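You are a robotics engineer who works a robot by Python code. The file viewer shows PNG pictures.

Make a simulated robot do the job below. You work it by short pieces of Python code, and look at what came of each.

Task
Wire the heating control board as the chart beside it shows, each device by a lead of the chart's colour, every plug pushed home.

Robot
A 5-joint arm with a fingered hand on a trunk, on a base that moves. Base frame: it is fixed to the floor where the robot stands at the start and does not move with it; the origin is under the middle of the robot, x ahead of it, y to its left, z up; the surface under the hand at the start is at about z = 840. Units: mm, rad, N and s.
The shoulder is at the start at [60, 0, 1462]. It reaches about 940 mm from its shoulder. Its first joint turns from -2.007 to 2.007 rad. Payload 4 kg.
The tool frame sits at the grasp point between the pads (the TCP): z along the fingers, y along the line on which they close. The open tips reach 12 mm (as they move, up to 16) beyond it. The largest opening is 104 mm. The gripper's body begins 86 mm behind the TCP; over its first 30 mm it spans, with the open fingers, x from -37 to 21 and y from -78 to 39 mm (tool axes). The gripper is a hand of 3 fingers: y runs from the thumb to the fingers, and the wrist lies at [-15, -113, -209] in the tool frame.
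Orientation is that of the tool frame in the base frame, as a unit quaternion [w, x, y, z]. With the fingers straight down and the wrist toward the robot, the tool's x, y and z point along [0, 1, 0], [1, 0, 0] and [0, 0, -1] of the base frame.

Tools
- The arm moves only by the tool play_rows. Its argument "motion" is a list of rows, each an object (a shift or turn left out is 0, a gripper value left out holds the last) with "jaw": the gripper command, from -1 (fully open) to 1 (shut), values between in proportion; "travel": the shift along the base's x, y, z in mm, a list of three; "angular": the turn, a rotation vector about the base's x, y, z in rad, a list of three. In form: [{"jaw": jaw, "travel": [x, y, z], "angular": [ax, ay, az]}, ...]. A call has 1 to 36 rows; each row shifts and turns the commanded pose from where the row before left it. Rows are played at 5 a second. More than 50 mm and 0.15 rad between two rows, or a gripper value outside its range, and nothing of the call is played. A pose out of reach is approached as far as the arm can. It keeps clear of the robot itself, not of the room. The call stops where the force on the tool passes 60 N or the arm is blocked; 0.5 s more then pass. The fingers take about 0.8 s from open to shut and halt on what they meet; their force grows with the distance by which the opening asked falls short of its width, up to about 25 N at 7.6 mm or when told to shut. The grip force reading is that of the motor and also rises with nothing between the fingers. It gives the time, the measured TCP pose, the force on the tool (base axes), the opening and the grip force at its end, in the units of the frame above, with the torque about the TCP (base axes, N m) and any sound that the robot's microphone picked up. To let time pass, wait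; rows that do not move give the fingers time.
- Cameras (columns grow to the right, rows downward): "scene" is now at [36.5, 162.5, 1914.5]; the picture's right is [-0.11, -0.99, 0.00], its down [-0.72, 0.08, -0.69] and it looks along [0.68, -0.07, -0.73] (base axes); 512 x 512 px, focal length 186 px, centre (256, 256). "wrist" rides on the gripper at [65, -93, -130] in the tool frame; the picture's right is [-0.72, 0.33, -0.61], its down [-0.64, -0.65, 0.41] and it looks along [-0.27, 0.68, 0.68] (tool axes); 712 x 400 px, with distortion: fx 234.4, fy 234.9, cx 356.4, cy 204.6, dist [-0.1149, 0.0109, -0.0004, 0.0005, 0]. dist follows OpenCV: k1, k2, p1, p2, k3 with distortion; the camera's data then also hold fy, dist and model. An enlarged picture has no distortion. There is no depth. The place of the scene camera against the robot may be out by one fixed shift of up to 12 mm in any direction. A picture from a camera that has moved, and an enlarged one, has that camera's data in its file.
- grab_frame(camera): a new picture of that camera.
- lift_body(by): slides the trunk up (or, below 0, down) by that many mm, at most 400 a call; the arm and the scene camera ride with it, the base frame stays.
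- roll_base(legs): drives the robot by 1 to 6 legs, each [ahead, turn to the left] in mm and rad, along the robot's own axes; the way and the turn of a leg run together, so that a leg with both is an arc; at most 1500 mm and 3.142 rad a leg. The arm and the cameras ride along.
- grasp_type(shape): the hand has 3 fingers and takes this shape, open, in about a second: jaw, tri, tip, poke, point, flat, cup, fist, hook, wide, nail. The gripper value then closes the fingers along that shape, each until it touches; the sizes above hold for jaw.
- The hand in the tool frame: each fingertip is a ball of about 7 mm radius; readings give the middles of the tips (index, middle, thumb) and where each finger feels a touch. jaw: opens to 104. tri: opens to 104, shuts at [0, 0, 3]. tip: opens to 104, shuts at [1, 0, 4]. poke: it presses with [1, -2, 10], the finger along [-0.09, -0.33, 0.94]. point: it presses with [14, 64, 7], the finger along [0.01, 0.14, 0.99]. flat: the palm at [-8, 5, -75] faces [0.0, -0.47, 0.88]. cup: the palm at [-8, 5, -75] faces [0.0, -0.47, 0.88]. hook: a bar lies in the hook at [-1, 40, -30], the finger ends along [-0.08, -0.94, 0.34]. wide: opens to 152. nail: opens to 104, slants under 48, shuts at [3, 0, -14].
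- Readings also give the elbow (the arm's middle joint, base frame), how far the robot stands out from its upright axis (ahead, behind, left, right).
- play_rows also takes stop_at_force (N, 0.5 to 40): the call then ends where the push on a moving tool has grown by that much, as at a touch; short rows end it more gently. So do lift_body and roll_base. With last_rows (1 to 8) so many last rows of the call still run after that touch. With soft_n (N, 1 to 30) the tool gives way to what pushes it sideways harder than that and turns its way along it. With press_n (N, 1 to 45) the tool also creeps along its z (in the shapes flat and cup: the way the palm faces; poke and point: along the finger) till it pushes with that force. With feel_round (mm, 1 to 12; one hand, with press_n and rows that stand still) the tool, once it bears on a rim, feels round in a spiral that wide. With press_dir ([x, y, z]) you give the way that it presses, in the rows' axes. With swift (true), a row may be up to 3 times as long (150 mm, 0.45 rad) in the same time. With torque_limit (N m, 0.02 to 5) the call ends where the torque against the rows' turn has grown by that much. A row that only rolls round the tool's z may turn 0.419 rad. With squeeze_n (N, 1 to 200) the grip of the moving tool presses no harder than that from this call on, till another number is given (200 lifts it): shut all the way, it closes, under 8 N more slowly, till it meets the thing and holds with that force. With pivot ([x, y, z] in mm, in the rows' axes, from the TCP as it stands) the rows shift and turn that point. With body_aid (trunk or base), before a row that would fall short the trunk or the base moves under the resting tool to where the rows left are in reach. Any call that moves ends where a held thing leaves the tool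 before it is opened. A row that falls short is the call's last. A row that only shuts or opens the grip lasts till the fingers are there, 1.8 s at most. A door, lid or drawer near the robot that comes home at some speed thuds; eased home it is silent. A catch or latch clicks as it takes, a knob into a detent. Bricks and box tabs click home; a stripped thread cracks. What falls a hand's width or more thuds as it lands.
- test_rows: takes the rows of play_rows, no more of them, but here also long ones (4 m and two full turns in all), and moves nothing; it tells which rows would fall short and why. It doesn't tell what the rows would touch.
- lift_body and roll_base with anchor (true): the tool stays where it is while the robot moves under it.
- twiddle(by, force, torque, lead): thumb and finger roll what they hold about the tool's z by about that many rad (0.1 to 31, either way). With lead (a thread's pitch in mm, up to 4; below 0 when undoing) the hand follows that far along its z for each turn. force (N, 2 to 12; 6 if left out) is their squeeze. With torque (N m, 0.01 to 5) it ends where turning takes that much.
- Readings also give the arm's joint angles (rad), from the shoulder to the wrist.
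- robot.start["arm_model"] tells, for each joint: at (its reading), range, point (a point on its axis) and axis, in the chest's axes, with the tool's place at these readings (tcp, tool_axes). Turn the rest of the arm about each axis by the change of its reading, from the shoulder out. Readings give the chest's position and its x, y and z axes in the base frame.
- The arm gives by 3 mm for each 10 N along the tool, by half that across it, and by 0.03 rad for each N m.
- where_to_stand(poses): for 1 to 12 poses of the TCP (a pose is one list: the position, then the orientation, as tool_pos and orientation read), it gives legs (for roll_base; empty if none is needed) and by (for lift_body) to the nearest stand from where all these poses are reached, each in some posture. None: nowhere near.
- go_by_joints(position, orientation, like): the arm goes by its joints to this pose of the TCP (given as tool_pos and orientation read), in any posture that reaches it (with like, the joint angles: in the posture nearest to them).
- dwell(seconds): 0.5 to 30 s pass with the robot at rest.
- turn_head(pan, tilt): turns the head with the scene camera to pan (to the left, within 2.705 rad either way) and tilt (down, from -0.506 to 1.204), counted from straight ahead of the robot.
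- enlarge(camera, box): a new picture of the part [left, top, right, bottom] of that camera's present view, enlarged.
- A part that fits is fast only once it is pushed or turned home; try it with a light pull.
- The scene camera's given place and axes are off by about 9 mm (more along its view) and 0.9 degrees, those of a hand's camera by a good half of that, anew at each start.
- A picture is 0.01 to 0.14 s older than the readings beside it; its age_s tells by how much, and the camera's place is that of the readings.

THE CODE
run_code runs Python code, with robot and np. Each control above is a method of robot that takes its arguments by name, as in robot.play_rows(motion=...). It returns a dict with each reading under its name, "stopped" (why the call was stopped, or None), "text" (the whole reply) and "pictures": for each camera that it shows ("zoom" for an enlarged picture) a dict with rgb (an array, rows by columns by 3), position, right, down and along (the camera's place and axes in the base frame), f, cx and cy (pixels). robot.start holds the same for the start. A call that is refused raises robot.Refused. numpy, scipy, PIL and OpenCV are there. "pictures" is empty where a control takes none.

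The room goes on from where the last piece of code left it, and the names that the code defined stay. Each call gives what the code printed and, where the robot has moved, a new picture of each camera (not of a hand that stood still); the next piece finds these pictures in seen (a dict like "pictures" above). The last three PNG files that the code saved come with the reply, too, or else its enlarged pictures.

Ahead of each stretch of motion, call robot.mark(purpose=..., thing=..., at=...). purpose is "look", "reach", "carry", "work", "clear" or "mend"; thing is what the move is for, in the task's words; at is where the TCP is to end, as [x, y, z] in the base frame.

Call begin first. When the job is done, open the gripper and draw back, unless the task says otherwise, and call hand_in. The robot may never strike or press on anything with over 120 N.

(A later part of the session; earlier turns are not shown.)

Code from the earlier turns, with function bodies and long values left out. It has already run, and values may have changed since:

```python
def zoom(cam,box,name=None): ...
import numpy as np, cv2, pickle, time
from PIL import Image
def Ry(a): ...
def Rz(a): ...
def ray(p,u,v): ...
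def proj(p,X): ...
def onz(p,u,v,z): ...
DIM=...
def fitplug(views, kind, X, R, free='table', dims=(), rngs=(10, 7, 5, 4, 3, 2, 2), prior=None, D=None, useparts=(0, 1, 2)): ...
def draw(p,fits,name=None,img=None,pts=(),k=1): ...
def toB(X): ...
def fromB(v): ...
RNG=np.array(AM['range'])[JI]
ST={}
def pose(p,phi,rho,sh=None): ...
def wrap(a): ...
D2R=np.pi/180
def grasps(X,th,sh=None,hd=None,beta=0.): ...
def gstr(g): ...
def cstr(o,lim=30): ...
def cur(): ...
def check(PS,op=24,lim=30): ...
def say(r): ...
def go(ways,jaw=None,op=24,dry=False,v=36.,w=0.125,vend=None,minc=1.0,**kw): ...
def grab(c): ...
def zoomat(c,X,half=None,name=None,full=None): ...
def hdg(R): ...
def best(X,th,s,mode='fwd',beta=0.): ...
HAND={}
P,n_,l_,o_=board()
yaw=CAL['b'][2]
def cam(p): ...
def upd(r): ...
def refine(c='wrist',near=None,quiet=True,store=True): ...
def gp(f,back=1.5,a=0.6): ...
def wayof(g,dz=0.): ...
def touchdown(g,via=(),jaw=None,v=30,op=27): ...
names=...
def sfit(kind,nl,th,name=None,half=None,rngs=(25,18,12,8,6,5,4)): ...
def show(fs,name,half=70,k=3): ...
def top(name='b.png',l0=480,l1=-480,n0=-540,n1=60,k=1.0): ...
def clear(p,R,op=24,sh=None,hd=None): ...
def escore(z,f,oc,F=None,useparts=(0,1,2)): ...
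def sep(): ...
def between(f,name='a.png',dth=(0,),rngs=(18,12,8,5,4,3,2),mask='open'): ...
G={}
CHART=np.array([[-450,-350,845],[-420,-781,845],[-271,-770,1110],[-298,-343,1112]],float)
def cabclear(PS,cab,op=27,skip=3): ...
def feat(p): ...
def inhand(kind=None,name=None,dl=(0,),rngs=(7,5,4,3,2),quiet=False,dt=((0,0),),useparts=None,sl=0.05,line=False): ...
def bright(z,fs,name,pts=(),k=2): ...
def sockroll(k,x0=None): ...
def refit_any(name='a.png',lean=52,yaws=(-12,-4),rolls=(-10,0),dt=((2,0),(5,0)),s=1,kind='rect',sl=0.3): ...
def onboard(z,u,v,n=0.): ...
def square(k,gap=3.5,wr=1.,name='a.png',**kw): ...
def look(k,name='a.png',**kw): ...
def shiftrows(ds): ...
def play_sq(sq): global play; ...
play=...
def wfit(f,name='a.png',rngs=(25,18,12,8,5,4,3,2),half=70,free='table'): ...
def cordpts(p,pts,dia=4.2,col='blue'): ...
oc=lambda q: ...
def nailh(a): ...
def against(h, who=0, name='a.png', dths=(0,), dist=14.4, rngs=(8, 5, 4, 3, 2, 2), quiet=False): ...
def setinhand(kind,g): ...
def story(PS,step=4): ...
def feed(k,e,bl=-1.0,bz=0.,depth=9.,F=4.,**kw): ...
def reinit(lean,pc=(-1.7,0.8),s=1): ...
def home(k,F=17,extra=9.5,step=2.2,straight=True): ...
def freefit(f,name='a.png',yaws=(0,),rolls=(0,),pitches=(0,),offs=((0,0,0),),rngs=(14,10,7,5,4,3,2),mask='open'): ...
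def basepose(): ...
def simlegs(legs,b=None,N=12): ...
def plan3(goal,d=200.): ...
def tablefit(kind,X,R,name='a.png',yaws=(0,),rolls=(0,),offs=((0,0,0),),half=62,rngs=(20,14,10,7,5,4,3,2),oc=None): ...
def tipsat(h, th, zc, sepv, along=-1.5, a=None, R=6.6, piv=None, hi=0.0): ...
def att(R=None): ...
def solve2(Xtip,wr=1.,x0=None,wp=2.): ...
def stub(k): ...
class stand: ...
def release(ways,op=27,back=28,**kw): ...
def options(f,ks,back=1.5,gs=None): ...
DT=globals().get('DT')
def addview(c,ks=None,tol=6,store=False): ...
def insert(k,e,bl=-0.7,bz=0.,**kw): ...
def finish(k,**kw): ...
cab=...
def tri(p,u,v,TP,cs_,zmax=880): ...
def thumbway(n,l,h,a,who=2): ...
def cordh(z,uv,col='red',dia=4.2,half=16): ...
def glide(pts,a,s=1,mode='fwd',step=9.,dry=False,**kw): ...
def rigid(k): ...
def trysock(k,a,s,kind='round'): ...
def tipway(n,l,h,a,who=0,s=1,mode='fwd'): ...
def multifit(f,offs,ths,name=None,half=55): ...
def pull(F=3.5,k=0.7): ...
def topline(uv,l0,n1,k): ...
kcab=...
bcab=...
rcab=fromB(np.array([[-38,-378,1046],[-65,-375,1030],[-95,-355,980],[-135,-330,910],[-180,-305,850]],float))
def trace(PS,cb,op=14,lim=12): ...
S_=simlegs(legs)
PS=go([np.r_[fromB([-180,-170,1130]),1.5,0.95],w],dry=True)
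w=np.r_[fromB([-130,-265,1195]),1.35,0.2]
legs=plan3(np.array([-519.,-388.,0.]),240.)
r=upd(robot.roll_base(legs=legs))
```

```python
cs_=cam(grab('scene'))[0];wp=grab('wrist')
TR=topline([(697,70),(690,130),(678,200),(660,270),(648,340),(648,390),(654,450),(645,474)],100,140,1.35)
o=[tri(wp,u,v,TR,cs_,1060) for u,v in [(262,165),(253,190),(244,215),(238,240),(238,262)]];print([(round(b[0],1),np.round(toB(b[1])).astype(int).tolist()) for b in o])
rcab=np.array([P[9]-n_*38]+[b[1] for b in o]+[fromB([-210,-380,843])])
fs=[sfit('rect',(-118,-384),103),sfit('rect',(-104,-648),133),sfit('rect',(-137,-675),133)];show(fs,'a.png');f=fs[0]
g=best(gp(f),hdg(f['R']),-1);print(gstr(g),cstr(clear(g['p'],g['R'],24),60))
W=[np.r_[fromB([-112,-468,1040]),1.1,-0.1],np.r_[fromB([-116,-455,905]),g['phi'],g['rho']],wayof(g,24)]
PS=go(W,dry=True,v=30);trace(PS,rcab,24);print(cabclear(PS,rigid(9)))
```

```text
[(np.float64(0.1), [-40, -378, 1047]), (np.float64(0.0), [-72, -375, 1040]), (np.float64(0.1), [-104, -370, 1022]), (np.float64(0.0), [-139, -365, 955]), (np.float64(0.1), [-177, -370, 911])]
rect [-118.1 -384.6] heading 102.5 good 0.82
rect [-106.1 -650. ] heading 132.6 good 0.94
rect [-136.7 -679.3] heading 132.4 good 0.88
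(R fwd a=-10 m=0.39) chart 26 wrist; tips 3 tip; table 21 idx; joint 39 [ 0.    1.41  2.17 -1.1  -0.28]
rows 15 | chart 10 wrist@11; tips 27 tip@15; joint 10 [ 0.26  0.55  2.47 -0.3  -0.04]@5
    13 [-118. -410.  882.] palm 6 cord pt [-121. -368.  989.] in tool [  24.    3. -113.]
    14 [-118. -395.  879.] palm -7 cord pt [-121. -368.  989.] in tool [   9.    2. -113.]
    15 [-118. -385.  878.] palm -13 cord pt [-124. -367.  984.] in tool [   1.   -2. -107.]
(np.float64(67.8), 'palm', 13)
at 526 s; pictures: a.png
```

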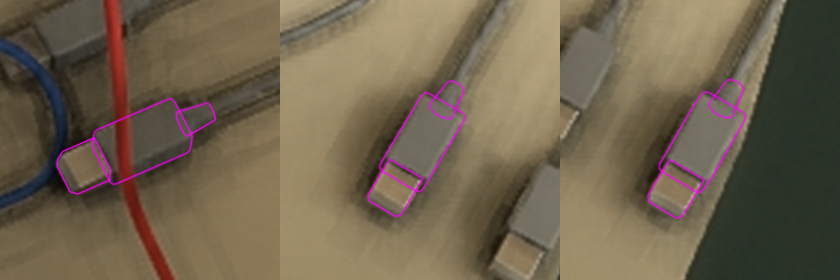

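```python
print(CHART)
W=[np.r_[fromB([-105,-455,1040]),1.2,-0.15],np.r_[fromB([-108,-438,905]),g['phi']+0.1,g['rho']],np.r_[fromB([-116,-405,878]),g['phi']+0.03,g['rho']],wayof(g,14)]
PS=go(W,dry=True,v=30);trace(PS,rcab,24);print(cabclear(PS,rigid(9)));check(PS,24,45)
robot.mark(purpose='reach',thing='near plug of the second grey lead',at=[float(v) for v in g['p']])
r=go(W,v=30,vend=4,op=24)
ST['wf']=grab('wrist');refine('wrist');h=between(f,'a.png',dth=(-5,0,5))
```

```text
[[-450. -350.  845.]
 [-420. -781.  845.]
 [-271. -770. 1110.]
 [-298. -343. 1112.]]
rows 15 | chart 19 wrist@15; tips 17 tip@15; joint 16 [0.27 0.27 2.4  0.22 0.11]@2
    13 [-116. -407.  879.] palm 4 cord pt [-124. -367.  984.] in tool [  23.   -5. -110.]
    14 [-117. -394.  872.] palm -7 cord pt [-129. -367.  974.] in tool [  12.   -8. -105.]
    15 [-118. -385.  868.] palm -14 cord pt [-132. -366.  969.] in tool [   4.   -9. -102.]
(np.float64(46.4), 'palm', 10)
rows 15 | chart 19 wrist@15; tips 17 tip@15; table 35 idx@15; joint 16 [0.27 0.27 2.4  0.22 0.11]@2
rows 15 | chart 19 wrist@15; tips 17 tip@15; joint 16 [0.27 0.28 2.4  0.21 0.1 ]@2
t 529.1 stop: None B [-118.3 -386.2  869.2] F [-0.3, 0.1, 0.1] w 24.2 gf 0.0 []
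   miss [-0.  -1.5  0.1] [-0. -4. -4.]
wrist no sockets
between: t [ 4.7  0.3 21.7] along 1.6 yaw -1.8 heading 104.1 scores [0.6, 0.6, 0.6]
at 529 s; pictures: scene, wrist, a.png
```

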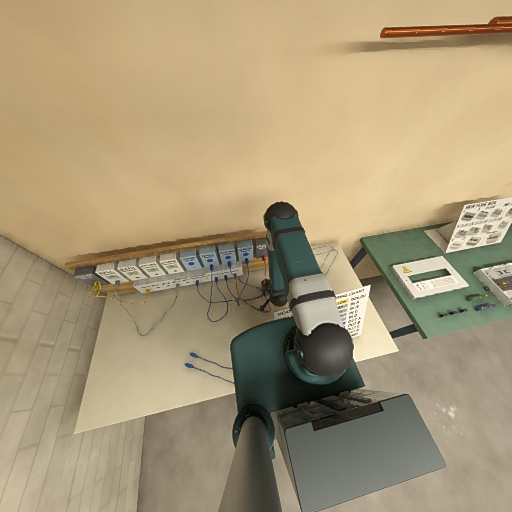

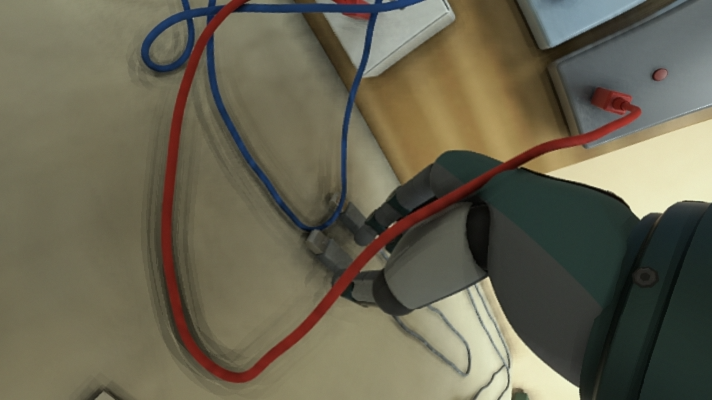

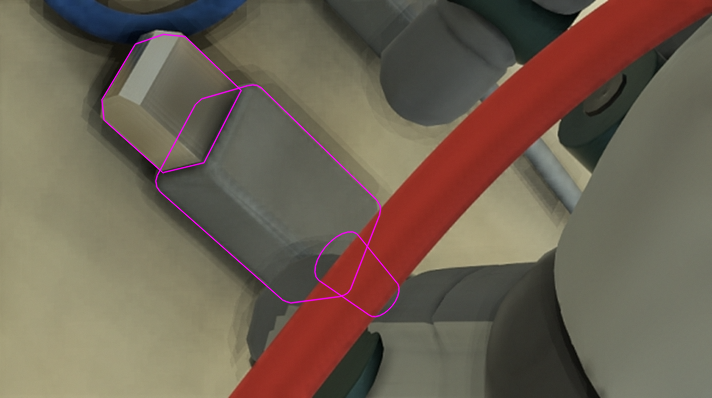

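```python
g=best(gp(h,1.0),hdg(h['R']),-1);print(gstr(g))
r=touchdown(g,v=12,op=24)
ST['wf']=grab('wrist');h=between(h,None)
r=play([{'jaw':1.0},{},{}],squeeze_n=200)
HAND['kind']='rect';reinit(g['a']/D2R,pc=(-0.5,1.5),s=-1);inhand(name='a.png',dt=DT,dl=(-6,0,6));print(ST['r']['fingertips'])
```

```text
(R fwd a=-11 m=0.40)
rows 3 | chart 20 wrist@1; tips 6 tip@3; table 23 idx@3
t 530.2 stop: None B [-117.4 -385.6  856.3] F [0.0, -1.4, -0.3] w 24.2 gf 0.0 []
   miss [0.4 0.8 0.2] [1. 5. 1.]
t 531.6 stop: stopped in row 4: the force on the tool changed by as much as was asked; the commanded pose now lies on the row's line, as far along as the tool got B [-117.5 -384.5  853.3] F [0.2, 0.4, 1.0] w 24.2 gf 0.0 ['touch: [[3.3, 20.7, 12.2], -, -]']
between: t [0.9 1.1 7.3] along 0.3 yaw -0.3 heading 104.3 scores [0.68]
t 532.7 stop: None B [-117.4 -384.5  853.5] F [0.0, 0.3, 1.0] w 10.0 gf 22.4 ['mean force: [0.37, 0.09, 1.37]', 'touch: [[0.6, 8.9, 3.6], -, [-0.1, -8.4, 3.0]]']
inhand t [ 2.5 -0.7  4.3] pinch at [-1.5  1.3] lean -12.8 yaw -4.6 roll 7.8 off line 1.5 -2.9 sep 22.2 scores [0.55, 0.5, 0.41, 0.34, 0.7, 0.7, 0.63, 0.56, 0.56, 0.38, 0.38, 0.27, 0.27, 0.7, 0.29]
[[1.5, 10.4, 4.2], [-7.8, -3.4, -50.1], [-0.1, -11.7, 2.6]]
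at 533 s; pictures: scene, wrist, a.png
```

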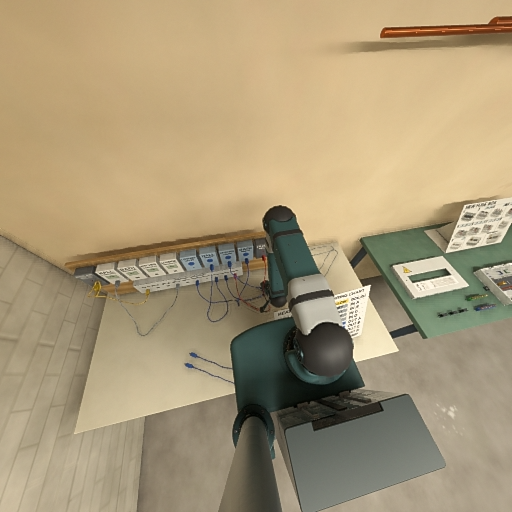

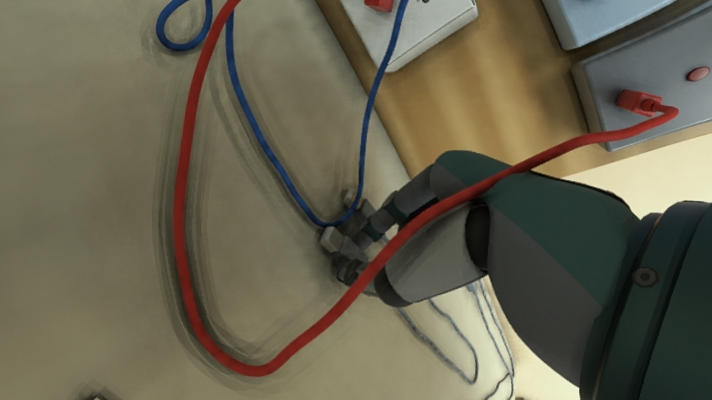

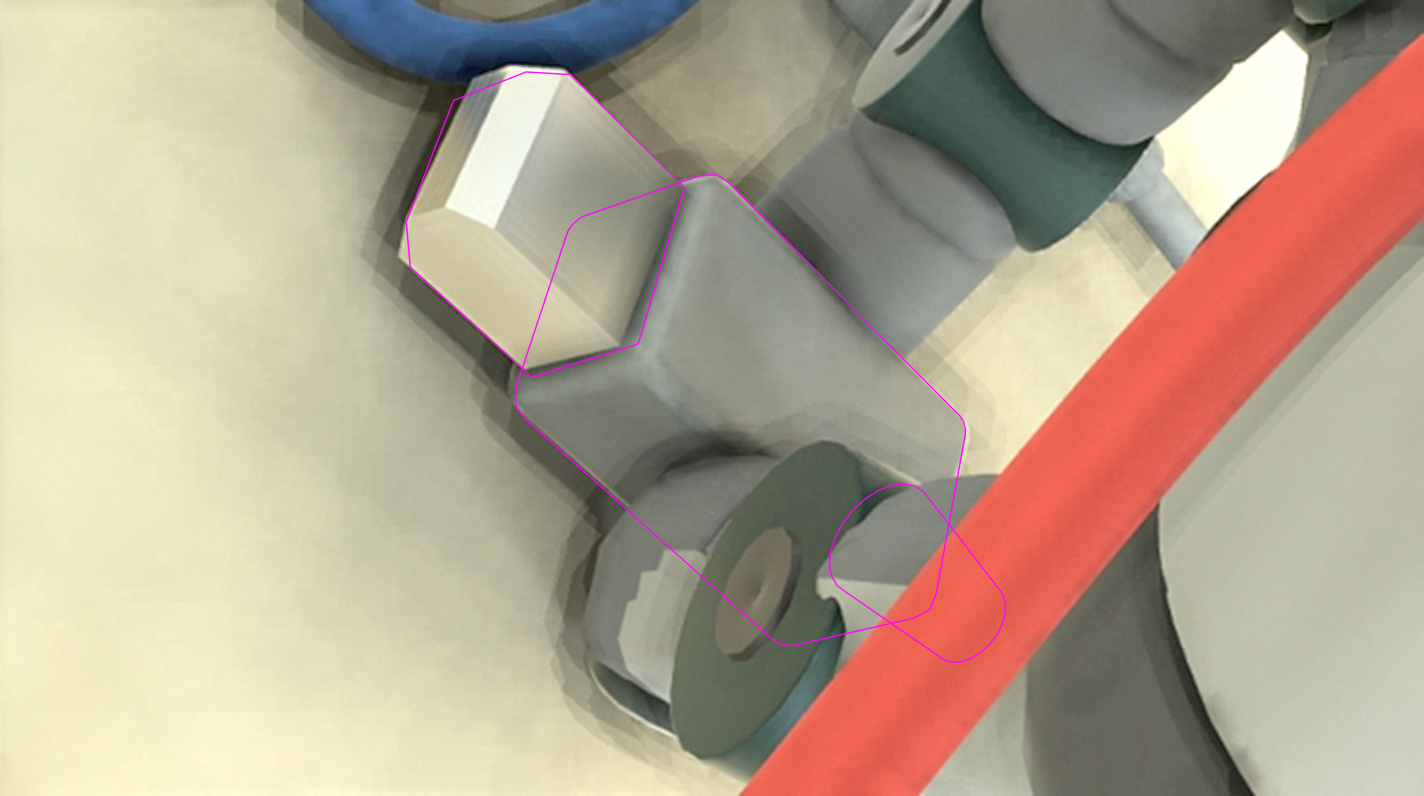

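```python
print(np.round(RNG,2))
def scan(n,l,z,rho):
    p=fromB([n,l,z]);o=[]
    for ph in np.arange(-0.6,2.3,0.2):
        R=pose(p,ph,rho);c=clear(p,R,14);m=min(v[0] for k,v in c.items());o.append((round(ph,1),round(c['joint'][0]),round(min(v[0] for k,v in c.items() if k!='joint'))))
    print((n,l,z),[q for q in o if q[1]>5 and q[2]>15])
for q in [(-100,-470,1150),(-110,-480,1400),(-150,-470,1560),(-200,-350,1570),(-215,-200,1570),(-225,-20,1540),(-215,130,1440),(-350,110,1330),(-470,110,1150),(-470,220,1000),(-290,240,860)]: scan(*q,-0.3)
```

```text
[[-1.95  1.95]
 [-0.31  2.71]
 [ 0.03  2.57]
 [-2.01  2.01]
 [-3.    3.  ]]
(-100, -470, 1150) [(np.float64(1.2), 15, 63), (np.float64(1.4), 31, 57), (np.float64(1.6), 47, 49), (np.float64(1.8), 64, 41), (np.float64(2.0), 81, 32), (np.float64(2.2), 70, 26)]
(-110, -480, 1400) [(np.float64(1.2), 10, 36), (np.float64(1.4), 24, 47), (np.float64(1.6), 38, 73), (np.float64(1.8), 52, 84), (np.float64(2.0), 37, 81), (np.float64(2.2), 20, 46)]
(-150, -470, 1560) [(np.float64(1.4), 11, 36), (np.float64(1.6), 24, 48), (np.float64(1.8), 14, 72)]
(-200, -350, 1570) [(np.float64(1.6), 8, 42), (np.float64(1.8), 12, 44)]
(-215, -200, 1570) [(np.float64(1.4), 9, 22), (np.float64(1.6), 22, 23), (np.float64(1.8), 11, 27)]
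(-225, -20, 1540) [(np.float64(1.6), 29, 31), (np.float64(1.8), 6, 68)]
(-215, 130, 1440) [(np.float64(-0.6), 19, 61), (np.float64(-0.4), 23, 33), (np.float64(1.2), 72, 42), (np.float64(1.4), 55, 62), (np.float64(1.6), 14, 60)]
(-350, 110, 1330) [(np.float64(1.4), 60, 23), (np.float64(1.6), 60, 38), (np.float64(1.8), 49, 40), (np.float64(2.0), 21, 44)]
(-470, 110, 1150) []
(-470, 220, 1000) []
(-290, 240, 860) []
at 533 s; pictures: none, as the robot has not moved
```

```python
c=cur()
W=[np.r_[fromB([-112,-410,880]),0.97,-0.28],np.r_[fromB([-100,-450,960]),1.15,-0.28],np.r_[fromB([-95,-490,1180]),1.45,-0.28],np.r_[fromB([-110,-500,1400]),1.6,-0.28],np.r_[fromB([-150,-480,1555]),1.62,-0.28]]
PS=go(W,op=14,dry=True,v=40);trace(PS,rcab,14,5);story(PS,4)
robot.mark(purpose='carry',thing='second grey lead to the free table, to grip it anew',at=[float(v) for v in fromB([-278,210,858])])
r=go(W,op=14,v=40)
z=zoom('scene',[215,215,365,365],'a.png')
```

```text
rows 21 | chart 26 wrist@1; tips 12 tip@1; table 29 idx@1; joint 26 [ 0.3  -0.05  1.54  1.7  -0.28]@21
    0 [-117. -385.  854.] palm -17 cord pt [-137. -365.  958.] in tool [   4.  -15. -107.]
    1 [-115. -396.  864.] palm -7 cord pt [-132. -366.  969.] in tool [  14.  -13. -109.]
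[-117. -385.  854.] hd 109 pitch 2 roll 8
[-100. -449.  956.] hd 96 pitch 7 roll 21
[ -95. -482. 1110.] hd 89 pitch 10 roll 34
[ -98. -496. 1268.] hd 85 pitch 12 roll 42
[-114. -499. 1426.] hd 83 pitch 13 roll 47
[-146. -483. 1543.] hd 84 pitch 14 roll 48
rows 21 | chart 26 wrist@1; tips 12 tip@1; table 29 idx@1; joint 26 [ 0.3  -0.05  1.54  1.7  -0.28]@21
t 537.4 stop: None B [-150.7 -479.5 1553.2] F [-0.3, -0.1, 0.3] w 8.1 gf 11.1 ['touch: [[1.2, 7.6, 3.9], -, [-1.1, -7.6, 2.9]]']
   miss [-0.   0.  -0.5] [-1. -6. -3.]
at 538 s; pictures: scene, wrist, a.png
```

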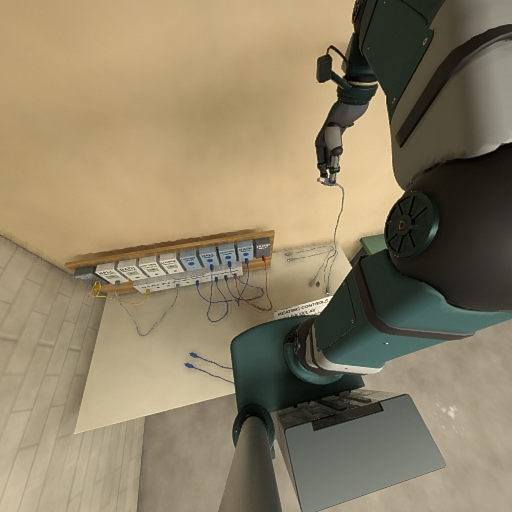

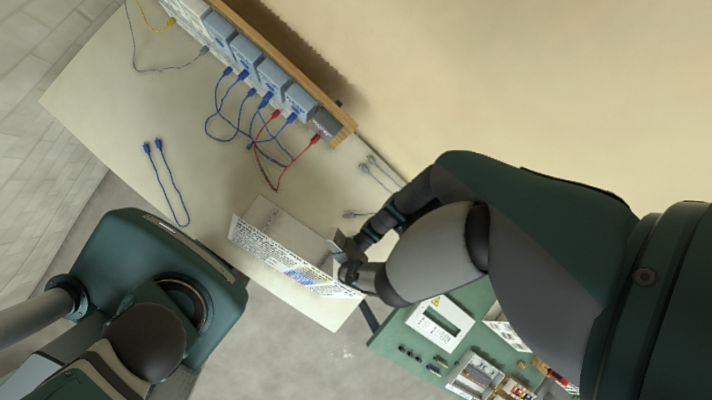

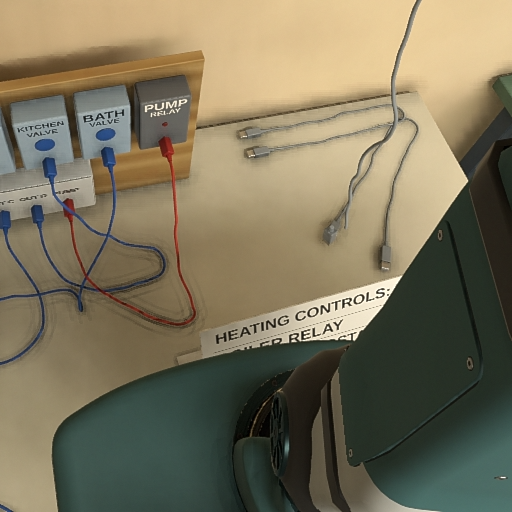

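```python
z=zoom('scene',[295,265,335,305],'a.png');zz=zoom('scene',[215,215,365,365])
for zt in (960,1000,1040): print(zt,np.round(toB(onz(zz,331,235,zt))))
c=cur()
W=[np.r_[fromB([-195,-350,1565]),1.68,-0.28],np.r_[fromB([-222,-180,1565]),1.62,-0.35],np.r_[fromB([-250,-10,1540]),1.55,-0.5],np.r_[fromB([-262,125,1480]),1.35,-0.7]]
PS=go(W,op=14,dry=True,v=30);story(PS,3)
```

```text
960 [-159. -595.  960.]
1000 [-174. -578. 1000.]
1040 [-190. -562. 1040.]
rows 24 | joint 14 [-0.18 -0.17  1.64  1.78 -0.28]@6; head 7 fore@16
[-150. -480. 1554.] hd 84 pitch 13 roll 47
[-174. -421. 1561.] hd 93 pitch 14 roll 50
[-198. -337. 1565.] hd 111 pitch 14 roll 51
[-212. -250. 1565.] hd 132 pitch 14 roll 49
[-225. -163. 1565.] hd 150 pitch 14 roll 47
[-240.  -76. 1554.] hd 166 pitch 13 roll 45
[-252.    9. 1535.] hd 180 pitch 12 roll 43
[-260.   86. 1503.] hd -168 pitch 9 roll 38
[-262.  125. 1480.] hd -162 pitch 5 roll 35
at 541 s; pictures: a.png
```

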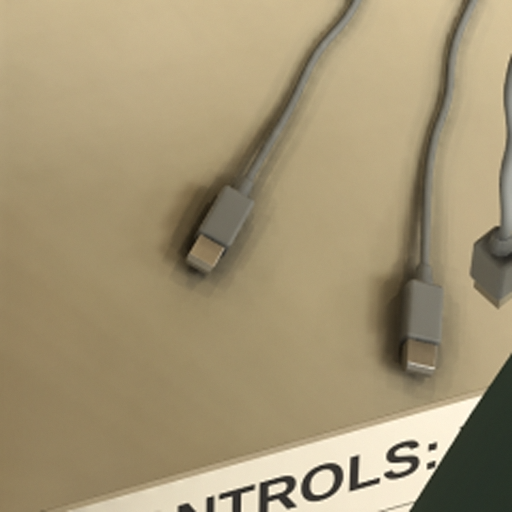

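```python
W=[np.r_[fromB([-190,-350,1550]),1.68,-0.28],np.r_[fromB([-212,-180,1525]),1.55,-0.35],np.r_[fromB([-245,-10,1490]),1.42,-0.5],np.r_[fromB([-262,125,1465]),1.3,-0.7]]
PS=go(W,op=14,dry=True,v=32);story(PS,3)
r=go(W,op=14,v=32,minc=12)
z=zoom('scene',[120,250,260,390],'a.png')
```

```text
rows 22 | joint 15 [-0.24 -0.16  1.69  1.72 -0.28]@6; head 2 fore@16
[-150. -480. 1554.] hd 84 pitch 13 roll 47
[-173. -415. 1553.] hd 95 pitch 14 roll 50
[-195. -322. 1548.] hd 114 pitch 14 roll 51
[-206. -228. 1534.] hd 136 pitch 13 roll 46
[-220. -135. 1517.] hd 155 pitch 12 roll 42
[-239.  -44. 1497.] hd 172 pitch 10 roll 38
[-253.   49. 1479.] hd -173 pitch 7 roll 35
[-261.  114. 1467.] hd -163 pitch 4 roll 33
rows 22 | joint 15 [-0.24 -0.16  1.69  1.72 -0.28]@6; head 2 fore@16
Traceback (most recent call last):
  File "code287", line 3, in <module>
    r=go(W,op=14,v=32,minc=12)
RuntimeError: clearance {'head': (np.float64(2.1482710394425553), 'fore@16')}
at 541 s; pictures: none, as the robot has not moved
```

```python
def bestphi(n,l,z,rho,lo=0.9,hi=2.1):
    p=fromB([n,l,z]);o=[]
    for ph in np.arange(lo,hi,0.03):
        c=clear(p,pose(p,ph,rho),14);o.append((min(c['joint'][0]*2,min(v[0] for k,v in c.items() if k not in('joint','tips'))),ph))
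    return max(o)
for q in [(-190,-350,1550),(-212,-180,1525),(-225,-100,1505),(-245,-10,1490),(-255,60,1475),(-262,125,1465),(-350,105,1330),(-420,100,1200),(-400,190,1030)]: print(q,np.round(bestphi(*q,-0.4),2))
```

```text
(-190, -350, 1550) [40.72  1.77]
(-212, -180, 1525) [27.44  1.92]
(-225, -100, 1505) [34.82  1.89]
(-245, -10, 1490) [47.04  1.77]
(-255, 60, 1475) [59.18  1.68]
(-262, 125, 1465) [56.06  1.56]
(-350, 105, 1330) [43.4   2.01]
(-420, 100, 1200) [25.06  2.1 ]
(-400, 190, 1030) [29.91  1.77]
at 541 s; pictures: none, as the robot has not moved
```

```python
W=[np.r_[fromB([-190,-350,1550]),1.77,-0.28],np.r_[fromB([-212,-180,1525]),1.88,-0.35],np.r_[fromB([-245,-10,1495]),1.75,-0.5],np.r_[fromB([-262,125,1470]),1.5,-0.7]]
r=go(W,op=14,v=32,minc=12)
z=zoom('scene',[100,250,240,390],'a.png')
```

```text
rows 22 | joint 17 [-0.65  0.08  1.53  1.84 -0.34]@10; head 25 fore@12
t 549.2 stop: None B [-262.   124.7 1469.9] F [0.6, 0.7, -0.5] w 9.6 gf 11.1 ['touch: [[2.0, 7.7, 4.5], -, [1.2, -7.0, 3.5]]']
   miss [ 0.5  0.1 -0.1] [ 0.  0. -0.]
at 549 s; pictures: scene, wrist, a.png
```

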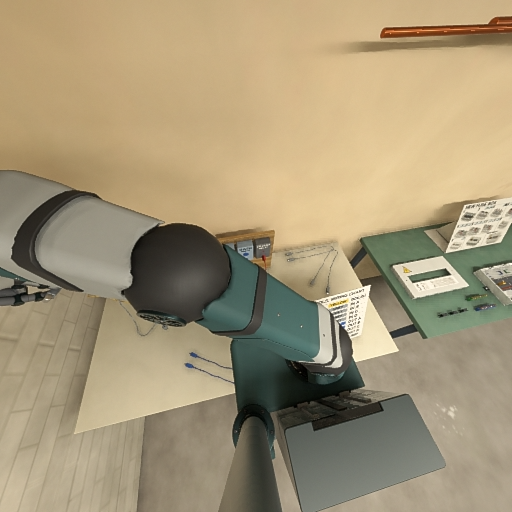

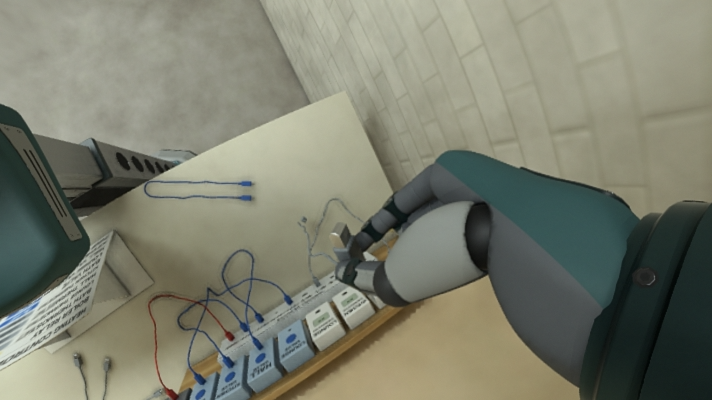

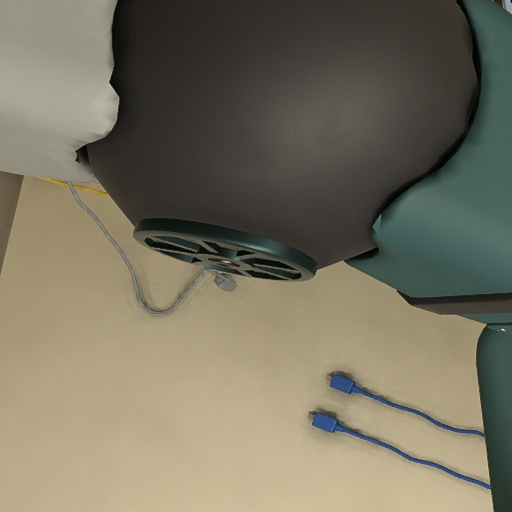

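```python
import inspect
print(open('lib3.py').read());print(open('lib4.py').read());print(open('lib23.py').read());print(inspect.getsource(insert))
ST['wf']=grab('wrist');sc_=grab('scene')
Image.fromarray(ST['wf']['rgb']).save('a.png')
Image.fromarray(sc_['rgb']).resize((1024,1024)).save('b.png')
zoom('wrist',[303-60,221-34,303+60,221+34],'c.png')
print(np.round(toB(ST['p']),1),cur()[3:])
```

```text
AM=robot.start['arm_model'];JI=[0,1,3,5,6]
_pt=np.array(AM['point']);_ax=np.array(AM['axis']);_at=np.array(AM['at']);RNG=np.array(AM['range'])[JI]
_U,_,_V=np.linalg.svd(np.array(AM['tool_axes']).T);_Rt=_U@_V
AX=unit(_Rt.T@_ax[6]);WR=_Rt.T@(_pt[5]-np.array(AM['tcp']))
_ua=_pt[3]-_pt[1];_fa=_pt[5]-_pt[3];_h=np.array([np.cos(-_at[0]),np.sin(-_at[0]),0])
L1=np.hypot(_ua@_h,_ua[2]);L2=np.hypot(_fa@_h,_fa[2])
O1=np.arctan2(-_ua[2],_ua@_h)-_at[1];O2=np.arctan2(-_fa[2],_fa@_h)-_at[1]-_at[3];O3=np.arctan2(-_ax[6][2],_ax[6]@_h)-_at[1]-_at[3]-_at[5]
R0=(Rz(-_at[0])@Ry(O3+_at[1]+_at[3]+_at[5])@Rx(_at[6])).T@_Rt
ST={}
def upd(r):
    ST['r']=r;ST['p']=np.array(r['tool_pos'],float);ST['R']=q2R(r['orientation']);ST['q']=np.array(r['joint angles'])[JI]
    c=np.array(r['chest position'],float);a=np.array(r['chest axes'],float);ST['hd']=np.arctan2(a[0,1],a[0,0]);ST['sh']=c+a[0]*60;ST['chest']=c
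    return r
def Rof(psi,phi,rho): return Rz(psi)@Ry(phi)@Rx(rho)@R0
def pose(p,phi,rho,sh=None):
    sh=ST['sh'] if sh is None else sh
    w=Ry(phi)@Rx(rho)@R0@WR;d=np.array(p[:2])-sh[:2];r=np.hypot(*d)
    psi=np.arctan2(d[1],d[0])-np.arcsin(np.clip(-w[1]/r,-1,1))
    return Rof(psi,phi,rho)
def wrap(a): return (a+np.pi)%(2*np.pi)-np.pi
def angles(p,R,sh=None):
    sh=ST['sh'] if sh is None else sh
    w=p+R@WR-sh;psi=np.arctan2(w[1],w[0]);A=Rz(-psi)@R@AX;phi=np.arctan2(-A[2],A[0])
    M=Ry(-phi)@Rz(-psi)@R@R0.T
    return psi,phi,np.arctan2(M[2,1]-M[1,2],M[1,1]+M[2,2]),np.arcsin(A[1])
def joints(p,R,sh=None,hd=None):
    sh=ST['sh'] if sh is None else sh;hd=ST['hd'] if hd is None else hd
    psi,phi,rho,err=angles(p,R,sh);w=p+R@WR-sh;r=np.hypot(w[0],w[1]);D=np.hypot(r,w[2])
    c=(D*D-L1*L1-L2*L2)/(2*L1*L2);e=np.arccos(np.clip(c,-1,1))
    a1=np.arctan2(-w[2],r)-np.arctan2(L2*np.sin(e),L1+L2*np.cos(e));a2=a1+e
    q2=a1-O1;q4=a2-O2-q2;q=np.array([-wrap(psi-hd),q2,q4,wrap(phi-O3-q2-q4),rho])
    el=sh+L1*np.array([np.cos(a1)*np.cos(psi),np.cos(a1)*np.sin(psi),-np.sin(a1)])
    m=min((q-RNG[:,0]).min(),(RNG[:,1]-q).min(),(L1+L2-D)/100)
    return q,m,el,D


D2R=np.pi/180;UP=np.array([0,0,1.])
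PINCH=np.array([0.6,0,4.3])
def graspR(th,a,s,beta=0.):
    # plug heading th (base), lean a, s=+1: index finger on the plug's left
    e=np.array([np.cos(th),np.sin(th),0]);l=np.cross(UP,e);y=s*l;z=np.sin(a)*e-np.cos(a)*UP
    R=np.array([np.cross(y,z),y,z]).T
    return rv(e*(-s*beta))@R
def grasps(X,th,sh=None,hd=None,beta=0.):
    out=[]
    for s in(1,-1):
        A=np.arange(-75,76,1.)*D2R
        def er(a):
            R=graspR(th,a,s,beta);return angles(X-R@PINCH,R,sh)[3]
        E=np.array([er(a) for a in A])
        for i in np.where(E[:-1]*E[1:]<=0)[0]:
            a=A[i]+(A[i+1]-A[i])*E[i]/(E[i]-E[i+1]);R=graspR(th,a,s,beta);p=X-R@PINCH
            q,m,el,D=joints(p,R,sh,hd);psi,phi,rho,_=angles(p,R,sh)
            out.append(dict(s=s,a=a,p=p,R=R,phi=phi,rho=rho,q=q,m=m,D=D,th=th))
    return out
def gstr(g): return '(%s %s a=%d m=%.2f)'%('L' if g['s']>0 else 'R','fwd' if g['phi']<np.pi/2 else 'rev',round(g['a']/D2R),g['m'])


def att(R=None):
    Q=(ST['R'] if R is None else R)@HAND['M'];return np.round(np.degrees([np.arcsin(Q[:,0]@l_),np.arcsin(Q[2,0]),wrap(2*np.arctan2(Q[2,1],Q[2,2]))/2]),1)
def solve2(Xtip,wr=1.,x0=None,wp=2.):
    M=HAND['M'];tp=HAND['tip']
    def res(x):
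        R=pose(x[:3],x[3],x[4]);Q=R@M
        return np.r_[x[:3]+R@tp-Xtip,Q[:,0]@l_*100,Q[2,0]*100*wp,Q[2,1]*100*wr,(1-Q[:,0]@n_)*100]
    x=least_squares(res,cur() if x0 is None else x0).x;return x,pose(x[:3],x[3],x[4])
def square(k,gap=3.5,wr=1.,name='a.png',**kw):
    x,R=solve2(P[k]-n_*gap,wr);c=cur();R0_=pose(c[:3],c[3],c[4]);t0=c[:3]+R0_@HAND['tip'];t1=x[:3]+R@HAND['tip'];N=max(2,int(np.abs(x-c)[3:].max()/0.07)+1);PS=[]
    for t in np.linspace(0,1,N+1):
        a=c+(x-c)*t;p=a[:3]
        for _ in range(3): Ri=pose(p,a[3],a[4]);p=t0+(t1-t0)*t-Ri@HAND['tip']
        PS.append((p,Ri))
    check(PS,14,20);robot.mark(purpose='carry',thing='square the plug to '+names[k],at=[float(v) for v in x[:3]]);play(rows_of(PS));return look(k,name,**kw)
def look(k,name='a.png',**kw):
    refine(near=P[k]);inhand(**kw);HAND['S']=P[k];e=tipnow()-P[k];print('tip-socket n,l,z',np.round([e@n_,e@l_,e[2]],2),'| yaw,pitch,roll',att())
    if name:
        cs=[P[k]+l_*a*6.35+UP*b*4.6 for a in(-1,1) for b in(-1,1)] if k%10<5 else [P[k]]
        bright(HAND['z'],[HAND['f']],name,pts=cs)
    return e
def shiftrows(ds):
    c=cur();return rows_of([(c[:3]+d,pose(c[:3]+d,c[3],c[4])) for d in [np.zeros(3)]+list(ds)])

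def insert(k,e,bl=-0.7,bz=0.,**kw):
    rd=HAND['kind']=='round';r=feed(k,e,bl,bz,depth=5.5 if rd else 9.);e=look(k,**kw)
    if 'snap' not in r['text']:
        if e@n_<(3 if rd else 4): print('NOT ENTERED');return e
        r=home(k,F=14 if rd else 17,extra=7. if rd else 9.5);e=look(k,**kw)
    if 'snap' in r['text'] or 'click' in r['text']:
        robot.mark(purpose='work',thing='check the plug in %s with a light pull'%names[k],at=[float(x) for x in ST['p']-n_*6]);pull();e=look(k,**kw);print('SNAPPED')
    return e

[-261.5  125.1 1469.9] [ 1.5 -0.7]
at 553 s; pictures: a.png, b.png, c.png
```

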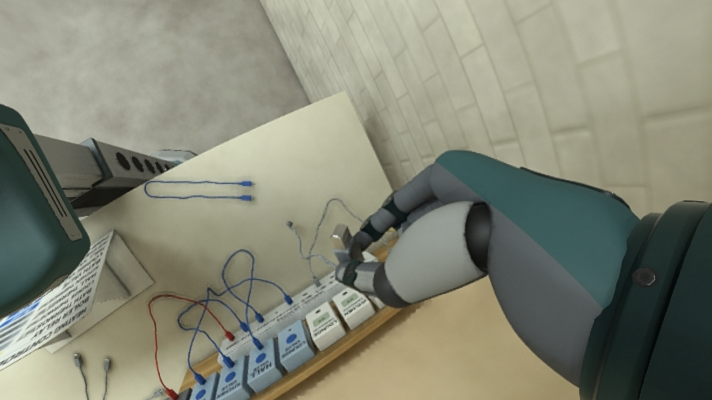

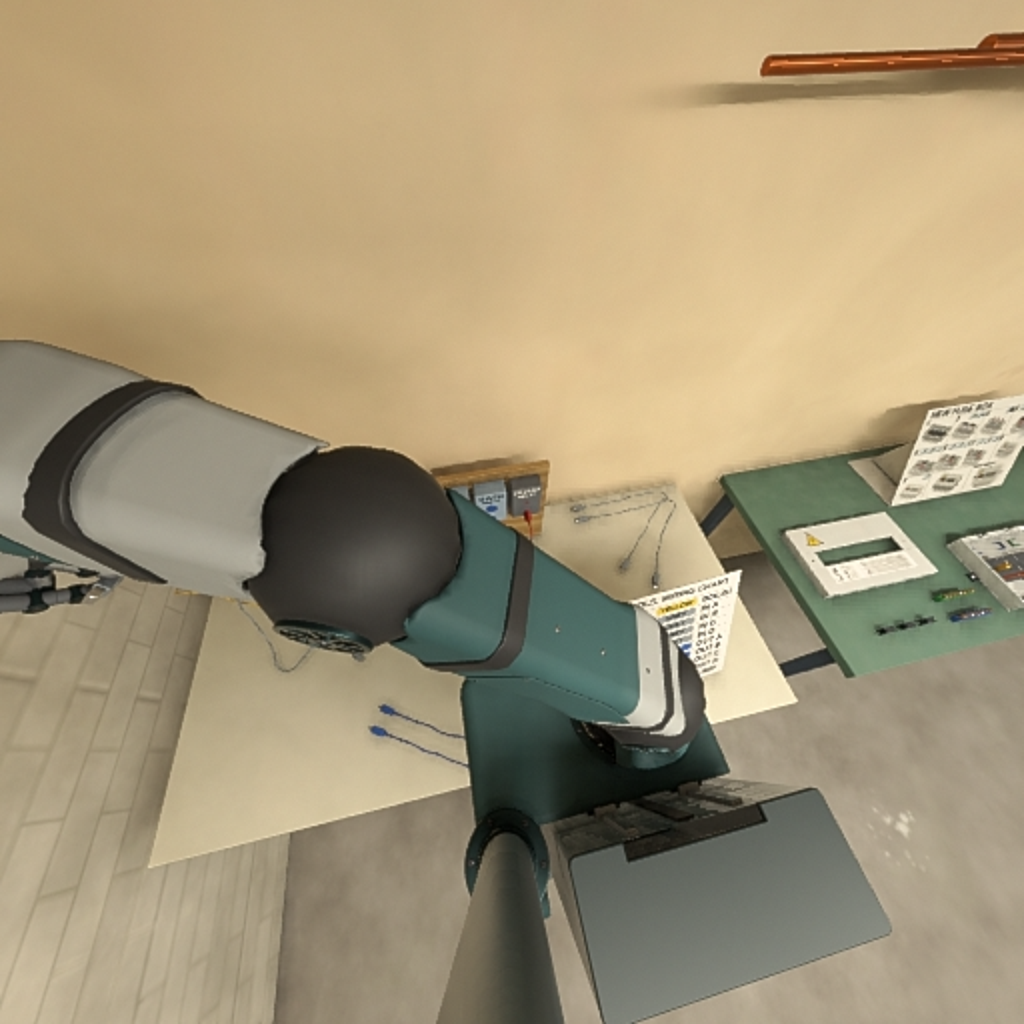

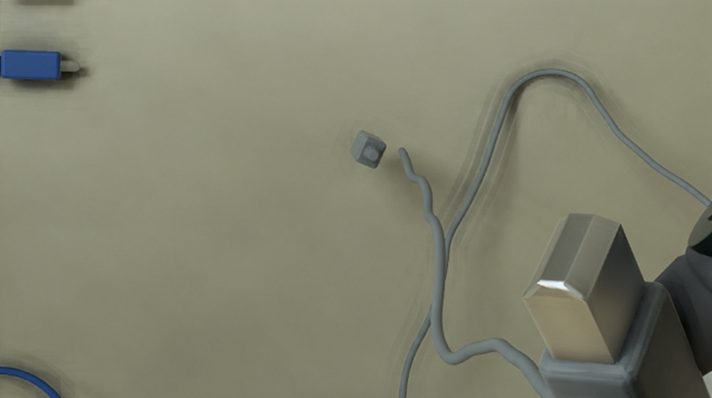

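```python
ims=[]
for i in range(12):
    z=zoom('wrist',[303-45,221-25,303+45,221+25]);ims.append(cv2.resize(z['rgb'],(356,200)));time.sleep(0.12)
Image.fromarray(np.vstack([np.hstack(ims[i*4:i*4+4]) for i in range(3)])).save('a.png')
print(z.keys())
```

```text
dict_keys(['position', 'right', 'down', 'along', 'f', 'cx', 'cy', 'age_s', 'rgb'])
at 559 s; pictures: a.png
```

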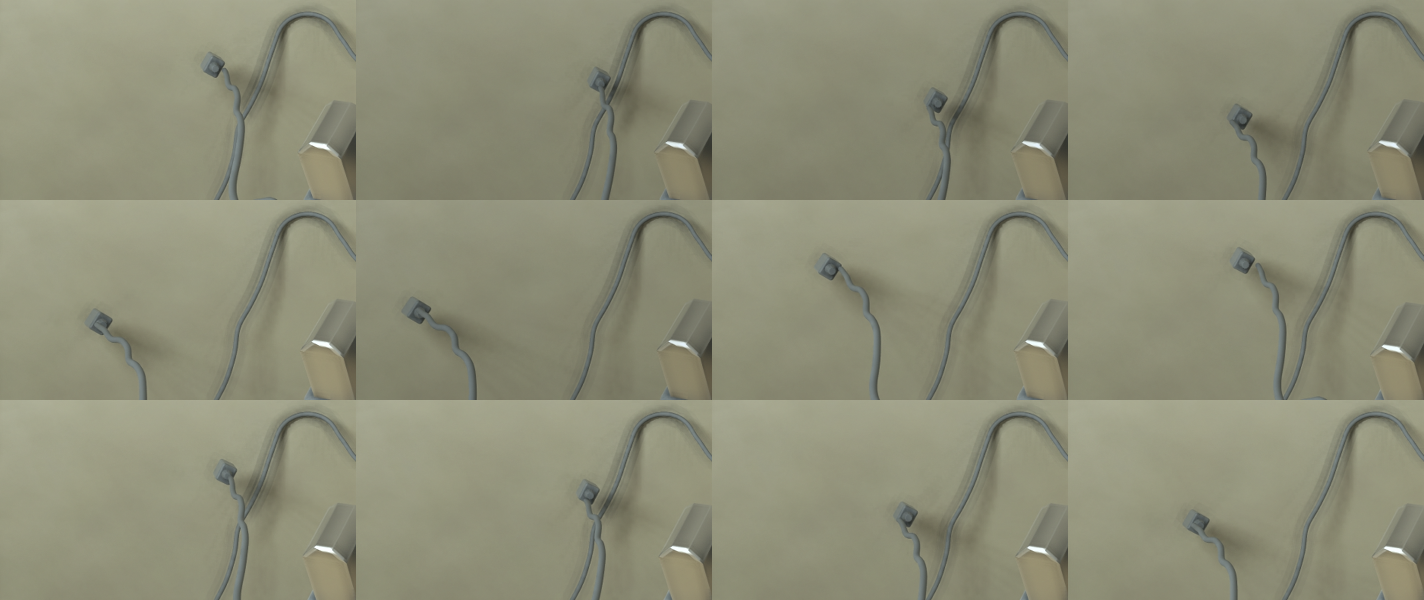

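```python
print(DIM)
pxs=[(213,65),(599-356,80),(937-712,101),(1240-1068,117),(99,121),(417-356,110),(828-712,68),(1243-1068,60)]
for u in pxs:
    print([np.round(toB(onz(z,u[0]*2,u[1]*2,h))[:2]) for h in (880,920)])
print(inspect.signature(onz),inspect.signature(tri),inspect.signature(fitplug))
# pairs of pictures for height
ims=[]
for i in range(4):
    a=zoom('wrist',[303-45,221-25,303+45,221+25]);b=zoom('scene',[179-42,328-42,179+42,328+42]);ims.append(np.vstack([cv2.resize(a['rgb'],(356,200)),cv2.resize(b['rgb'],(356,356))]))
Image.fromarray(np.hstack(ims)).save('a.png')
```

```text
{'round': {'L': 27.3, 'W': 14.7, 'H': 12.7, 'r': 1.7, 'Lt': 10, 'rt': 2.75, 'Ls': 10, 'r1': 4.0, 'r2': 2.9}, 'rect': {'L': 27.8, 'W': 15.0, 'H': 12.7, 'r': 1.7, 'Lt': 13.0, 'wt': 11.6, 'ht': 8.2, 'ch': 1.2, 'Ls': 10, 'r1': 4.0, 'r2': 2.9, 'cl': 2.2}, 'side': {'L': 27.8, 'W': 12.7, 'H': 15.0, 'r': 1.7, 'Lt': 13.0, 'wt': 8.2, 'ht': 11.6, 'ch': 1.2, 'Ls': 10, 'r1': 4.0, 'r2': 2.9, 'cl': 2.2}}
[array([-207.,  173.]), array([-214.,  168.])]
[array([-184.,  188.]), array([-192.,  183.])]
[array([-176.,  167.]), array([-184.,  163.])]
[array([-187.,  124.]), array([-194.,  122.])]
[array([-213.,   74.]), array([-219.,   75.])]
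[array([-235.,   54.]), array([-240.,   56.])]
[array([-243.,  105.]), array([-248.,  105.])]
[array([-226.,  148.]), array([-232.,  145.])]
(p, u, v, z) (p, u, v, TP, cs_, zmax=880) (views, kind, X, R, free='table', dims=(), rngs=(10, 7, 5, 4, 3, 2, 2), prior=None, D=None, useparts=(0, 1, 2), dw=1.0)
at 562 s; pictures: a.png
```

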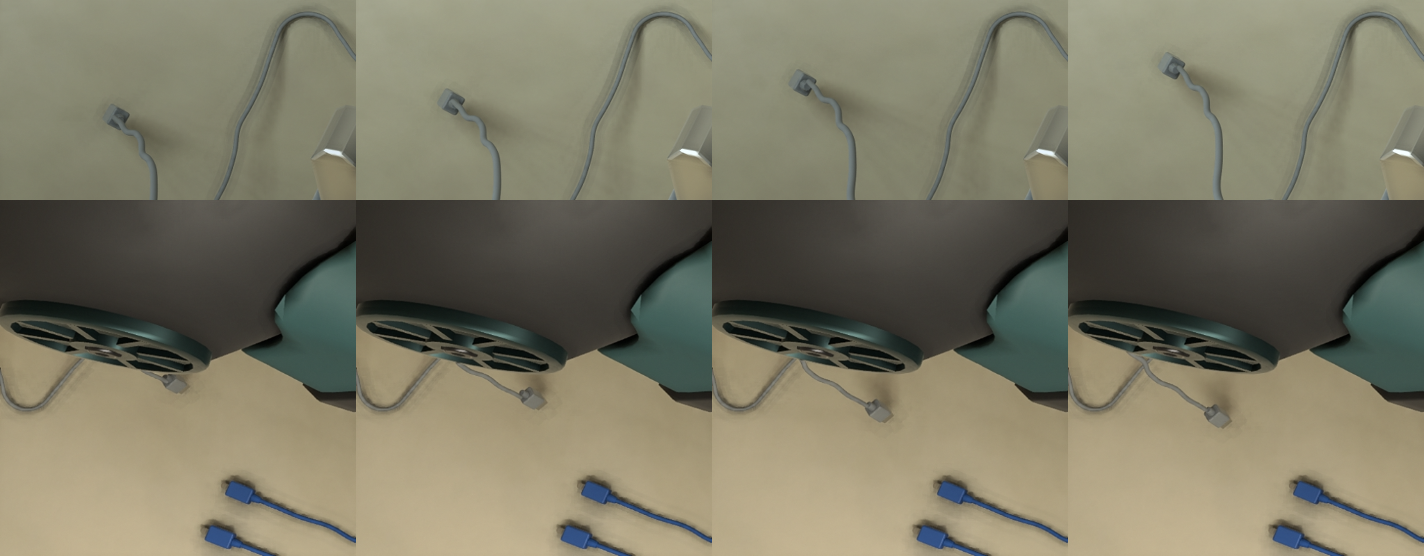

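```python
def tri2(a,ua,b,ub):
    o1,d1=ray(a,*ua);o2,d2=ray(b,*ub);A=np.c_[d1,-d2];t=np.linalg.lstsq(A,o2-o1,rcond=None)[0];return (o1+d1*t[0]+o2+d2*t[1])/2,np.linalg.norm(o1+d1*t[0]-o2-d2*t[1])
X,er_=tri2(a,((1171-1068)*2,65*2),b,((1218-1068)*512/356,(416-200)*512/356));print(np.round(toB(X)),er_)
res=[]
for th in range(0,180,15):
    R=Rz(th*D2R+yaw)@Ry(np.pi/2)
    Xw=onz(a,(1171-1068)*2,65*2,X[2])
    h=fitplug([(a,None)],'rect',Xw,R,free='all',rngs=(6,4,3,2),prior=lambda X_,Q:np.r_[(X_[2]-X[2])/0.5,Q[:2,0]/0.15]);h['sc']=escore(a,h,None,feat(a));res.append(h)
    print(th,'W axis heading %.0f'%np.degrees(wrap(np.arctan2(h['R'][1,1],h['R'][0,1])-yaw)),'axis',np.round(h['R'][:,0],2),'sc %.2f'%h['sc'])
h=max(res,key=lambda h:h['sc']);im=draw(a,[h],k=4);u=(proj(a,h['X'])*4).astype(int);raw=cv2.resize(a['rgb'],None,fx=4,fy=4,interpolation=cv2.INTER_CUBIC)
Image.fromarray(np.hstack([im[u[1]-200:u[1]+200,u[0]-200:u[0]+200],raw[u[1]-200:u[1]+200,u[0]-200:u[0]+200]])).save('a.png')
```

```text
[-254.   98.  901.] 3.5678219028453797
0 W axis heading 115 axis [-0.01 -0.03 -1.  ] sc 0.55
15 W axis heading 119 axis [-0.01 -0.04 -1.  ] sc 0.54
30 W axis heading 117 axis [ 0.05 -0.01 -1.  ] sc 0.52
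45 W axis heading 119 axis [-0.01 -0.04 -1.  ] sc 0.54
60 W axis heading 149 axis [ 0.03 -0.   -1.  ] sc 0.32
75 W axis heading 163 axis [ 0.05 -0.   -1.  ] sc 0.30
90 W axis heading -166 axis [ 0.03 -0.01 -1.  ] sc 0.40
105 W axis heading -151 axis [-0.02  0.03 -1.  ] sc 0.50
120 W axis heading -150 axis [-0.02  0.03 -1.  ] sc 0.49
135 W axis heading -149 axis [-0.02  0.02 -1.  ] sc 0.50
150 W axis heading -127 axis [ 0.04 -0.02 -1.  ] sc 0.34
165 W axis heading -110 axis [ 0.05 -0.01 -1.  ] sc 0.35
at 562 s; pictures: a.png
```

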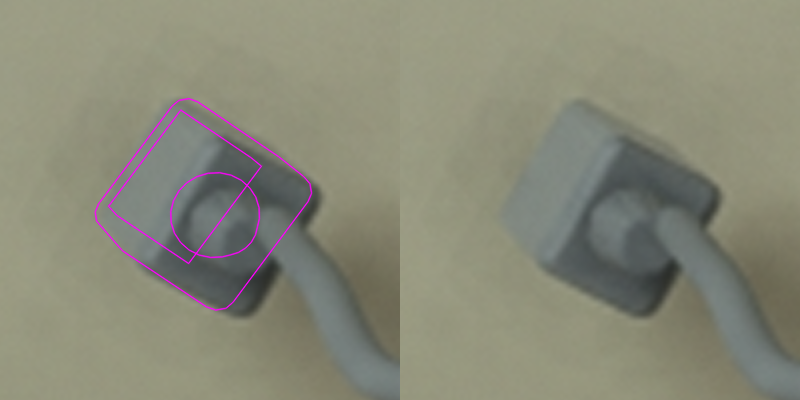

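```python
def WB(n,l,z,ph,rh): return np.r_[fromB([n,l,z]),ph,rh]
for n,l,z,rh in [(-300,160,1445,-0.7),(-370,140,1400,-0.7),(-415,125,1330,-0.6),(-435,130,1200,-0.3),(-430,200,1080,0.5),(-370,260,950,1.6),(-290,260,870,2.4)]:
    print(n,l,z,np.round(bestphi(n,l,z,rh),2),[ (ph,cstr(clear(fromB([n,l,z]),pose(fromB([n,l,z]),ph,rh),14),20)) for ph in (1.5,1.8)])
W=[WB(-300,160,1445,1.55,-0.7),WB(-370,140,1400,1.7,-0.7),WB(-415,125,1330,1.85,-0.7),WB(-430,130,1220,1.9,-0.5)]
PS=go(W,op=14,dry=True,v=22);story(PS,2)
```

```text
-300 160 1445 [45.44  1.56] [(1.5, ''), (1.8, 'joint -21 [-1.31  1.06  0.21  2.1  -0.7 ]')]
-370 140 1400 [32.85  1.83] [(1.5, ''), (1.8, '')]
-415 125 1330 [23.27  2.04] [(1.5, ''), (1.8, '')]
-435 130 1200 [21.43  2.1 ] [(1.5, 'post 19 upper'), (1.8, '')]
-430 200 1080 [29.58  1.83] [(1.5, ''), (1.8, '')]
-370 260 950 [38.17  1.08] [(1.5, ''), (1.8, 'joint -23 [-1.38  1.74  0.21  1.41  1.6 ]')]
-290 260 870 [19.58  1.53] [(1.5, 'tips 11 tip; table 19 idx; joint 19 [-1.3   1.65  0.69  0.74  2.4 ]'), (1.8, 'tips 13 tip; joint -44 [-1.3   1.84  0.21  1.32  2.4 ]')]
rows 18 | joint 25 [-1.29  0.72  0.75  1.64 -0.7 ]@3; post 19 upper@15
[-261.  125. 1470.] hd -163 pitch 11 roll 42
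[-276.  145. 1461.] hd -161 pitch 11 roll 42
[-309.  160. 1440.] hd -158 pitch 13 roll 44
[-346.  149. 1419.] hd -155 pitch 15 roll 48
[-378.  137. 1392.] hd -153 pitch 18 roll 52
[-404.  128. 1357.] hd -152 pitch 21 roll 57
[-418.  125. 1316.] hd -152 pitch 22 roll 59
[-426.  127. 1273.] hd -156 pitch 22 roll 61
[-430.  129. 1239.] hd -161 pitch 21 roll 63
[-430.  130. 1220.] hd -163 pitch 20 roll 63
at 562 s; pictures: none, as the robot has not moved
```

```python
W=[WB(-305,170,1452,1.5,-0.7),WB(-365,165,1420,1.52,-0.7),WB(-410,145,1365,1.58,-0.65)]
robot.mark(purpose='carry',thing='second grey lead: lay it down in front of the board',at=[float(x) for x in fromB([-280,250,851])])
go(W,op=14,v=15,vend=8)
ST['wf']=grab('wrist');zoomat('wrist',fromB([-270,140,850]),half=60,name='a.png',full=ST['wf'])
```

```text
rows 16 | joint 23 [-1.31  0.72  0.73  1.62 -0.7 ]@5; post 22 upper@16
t 566.0 stop: None B [-411.3  144.7 1364.8] F [1.2, -1.0, -0.2] w 9.5 gf 10.7 ['touch: [[0.0, 7.3, 3.4], -, [-0.5, -7.1, 3.4]]']
   miss [-1.2 -0.6  0.3] [4. 1. 2.]
at 566 s; pictures: scene, wrist, a.png
```

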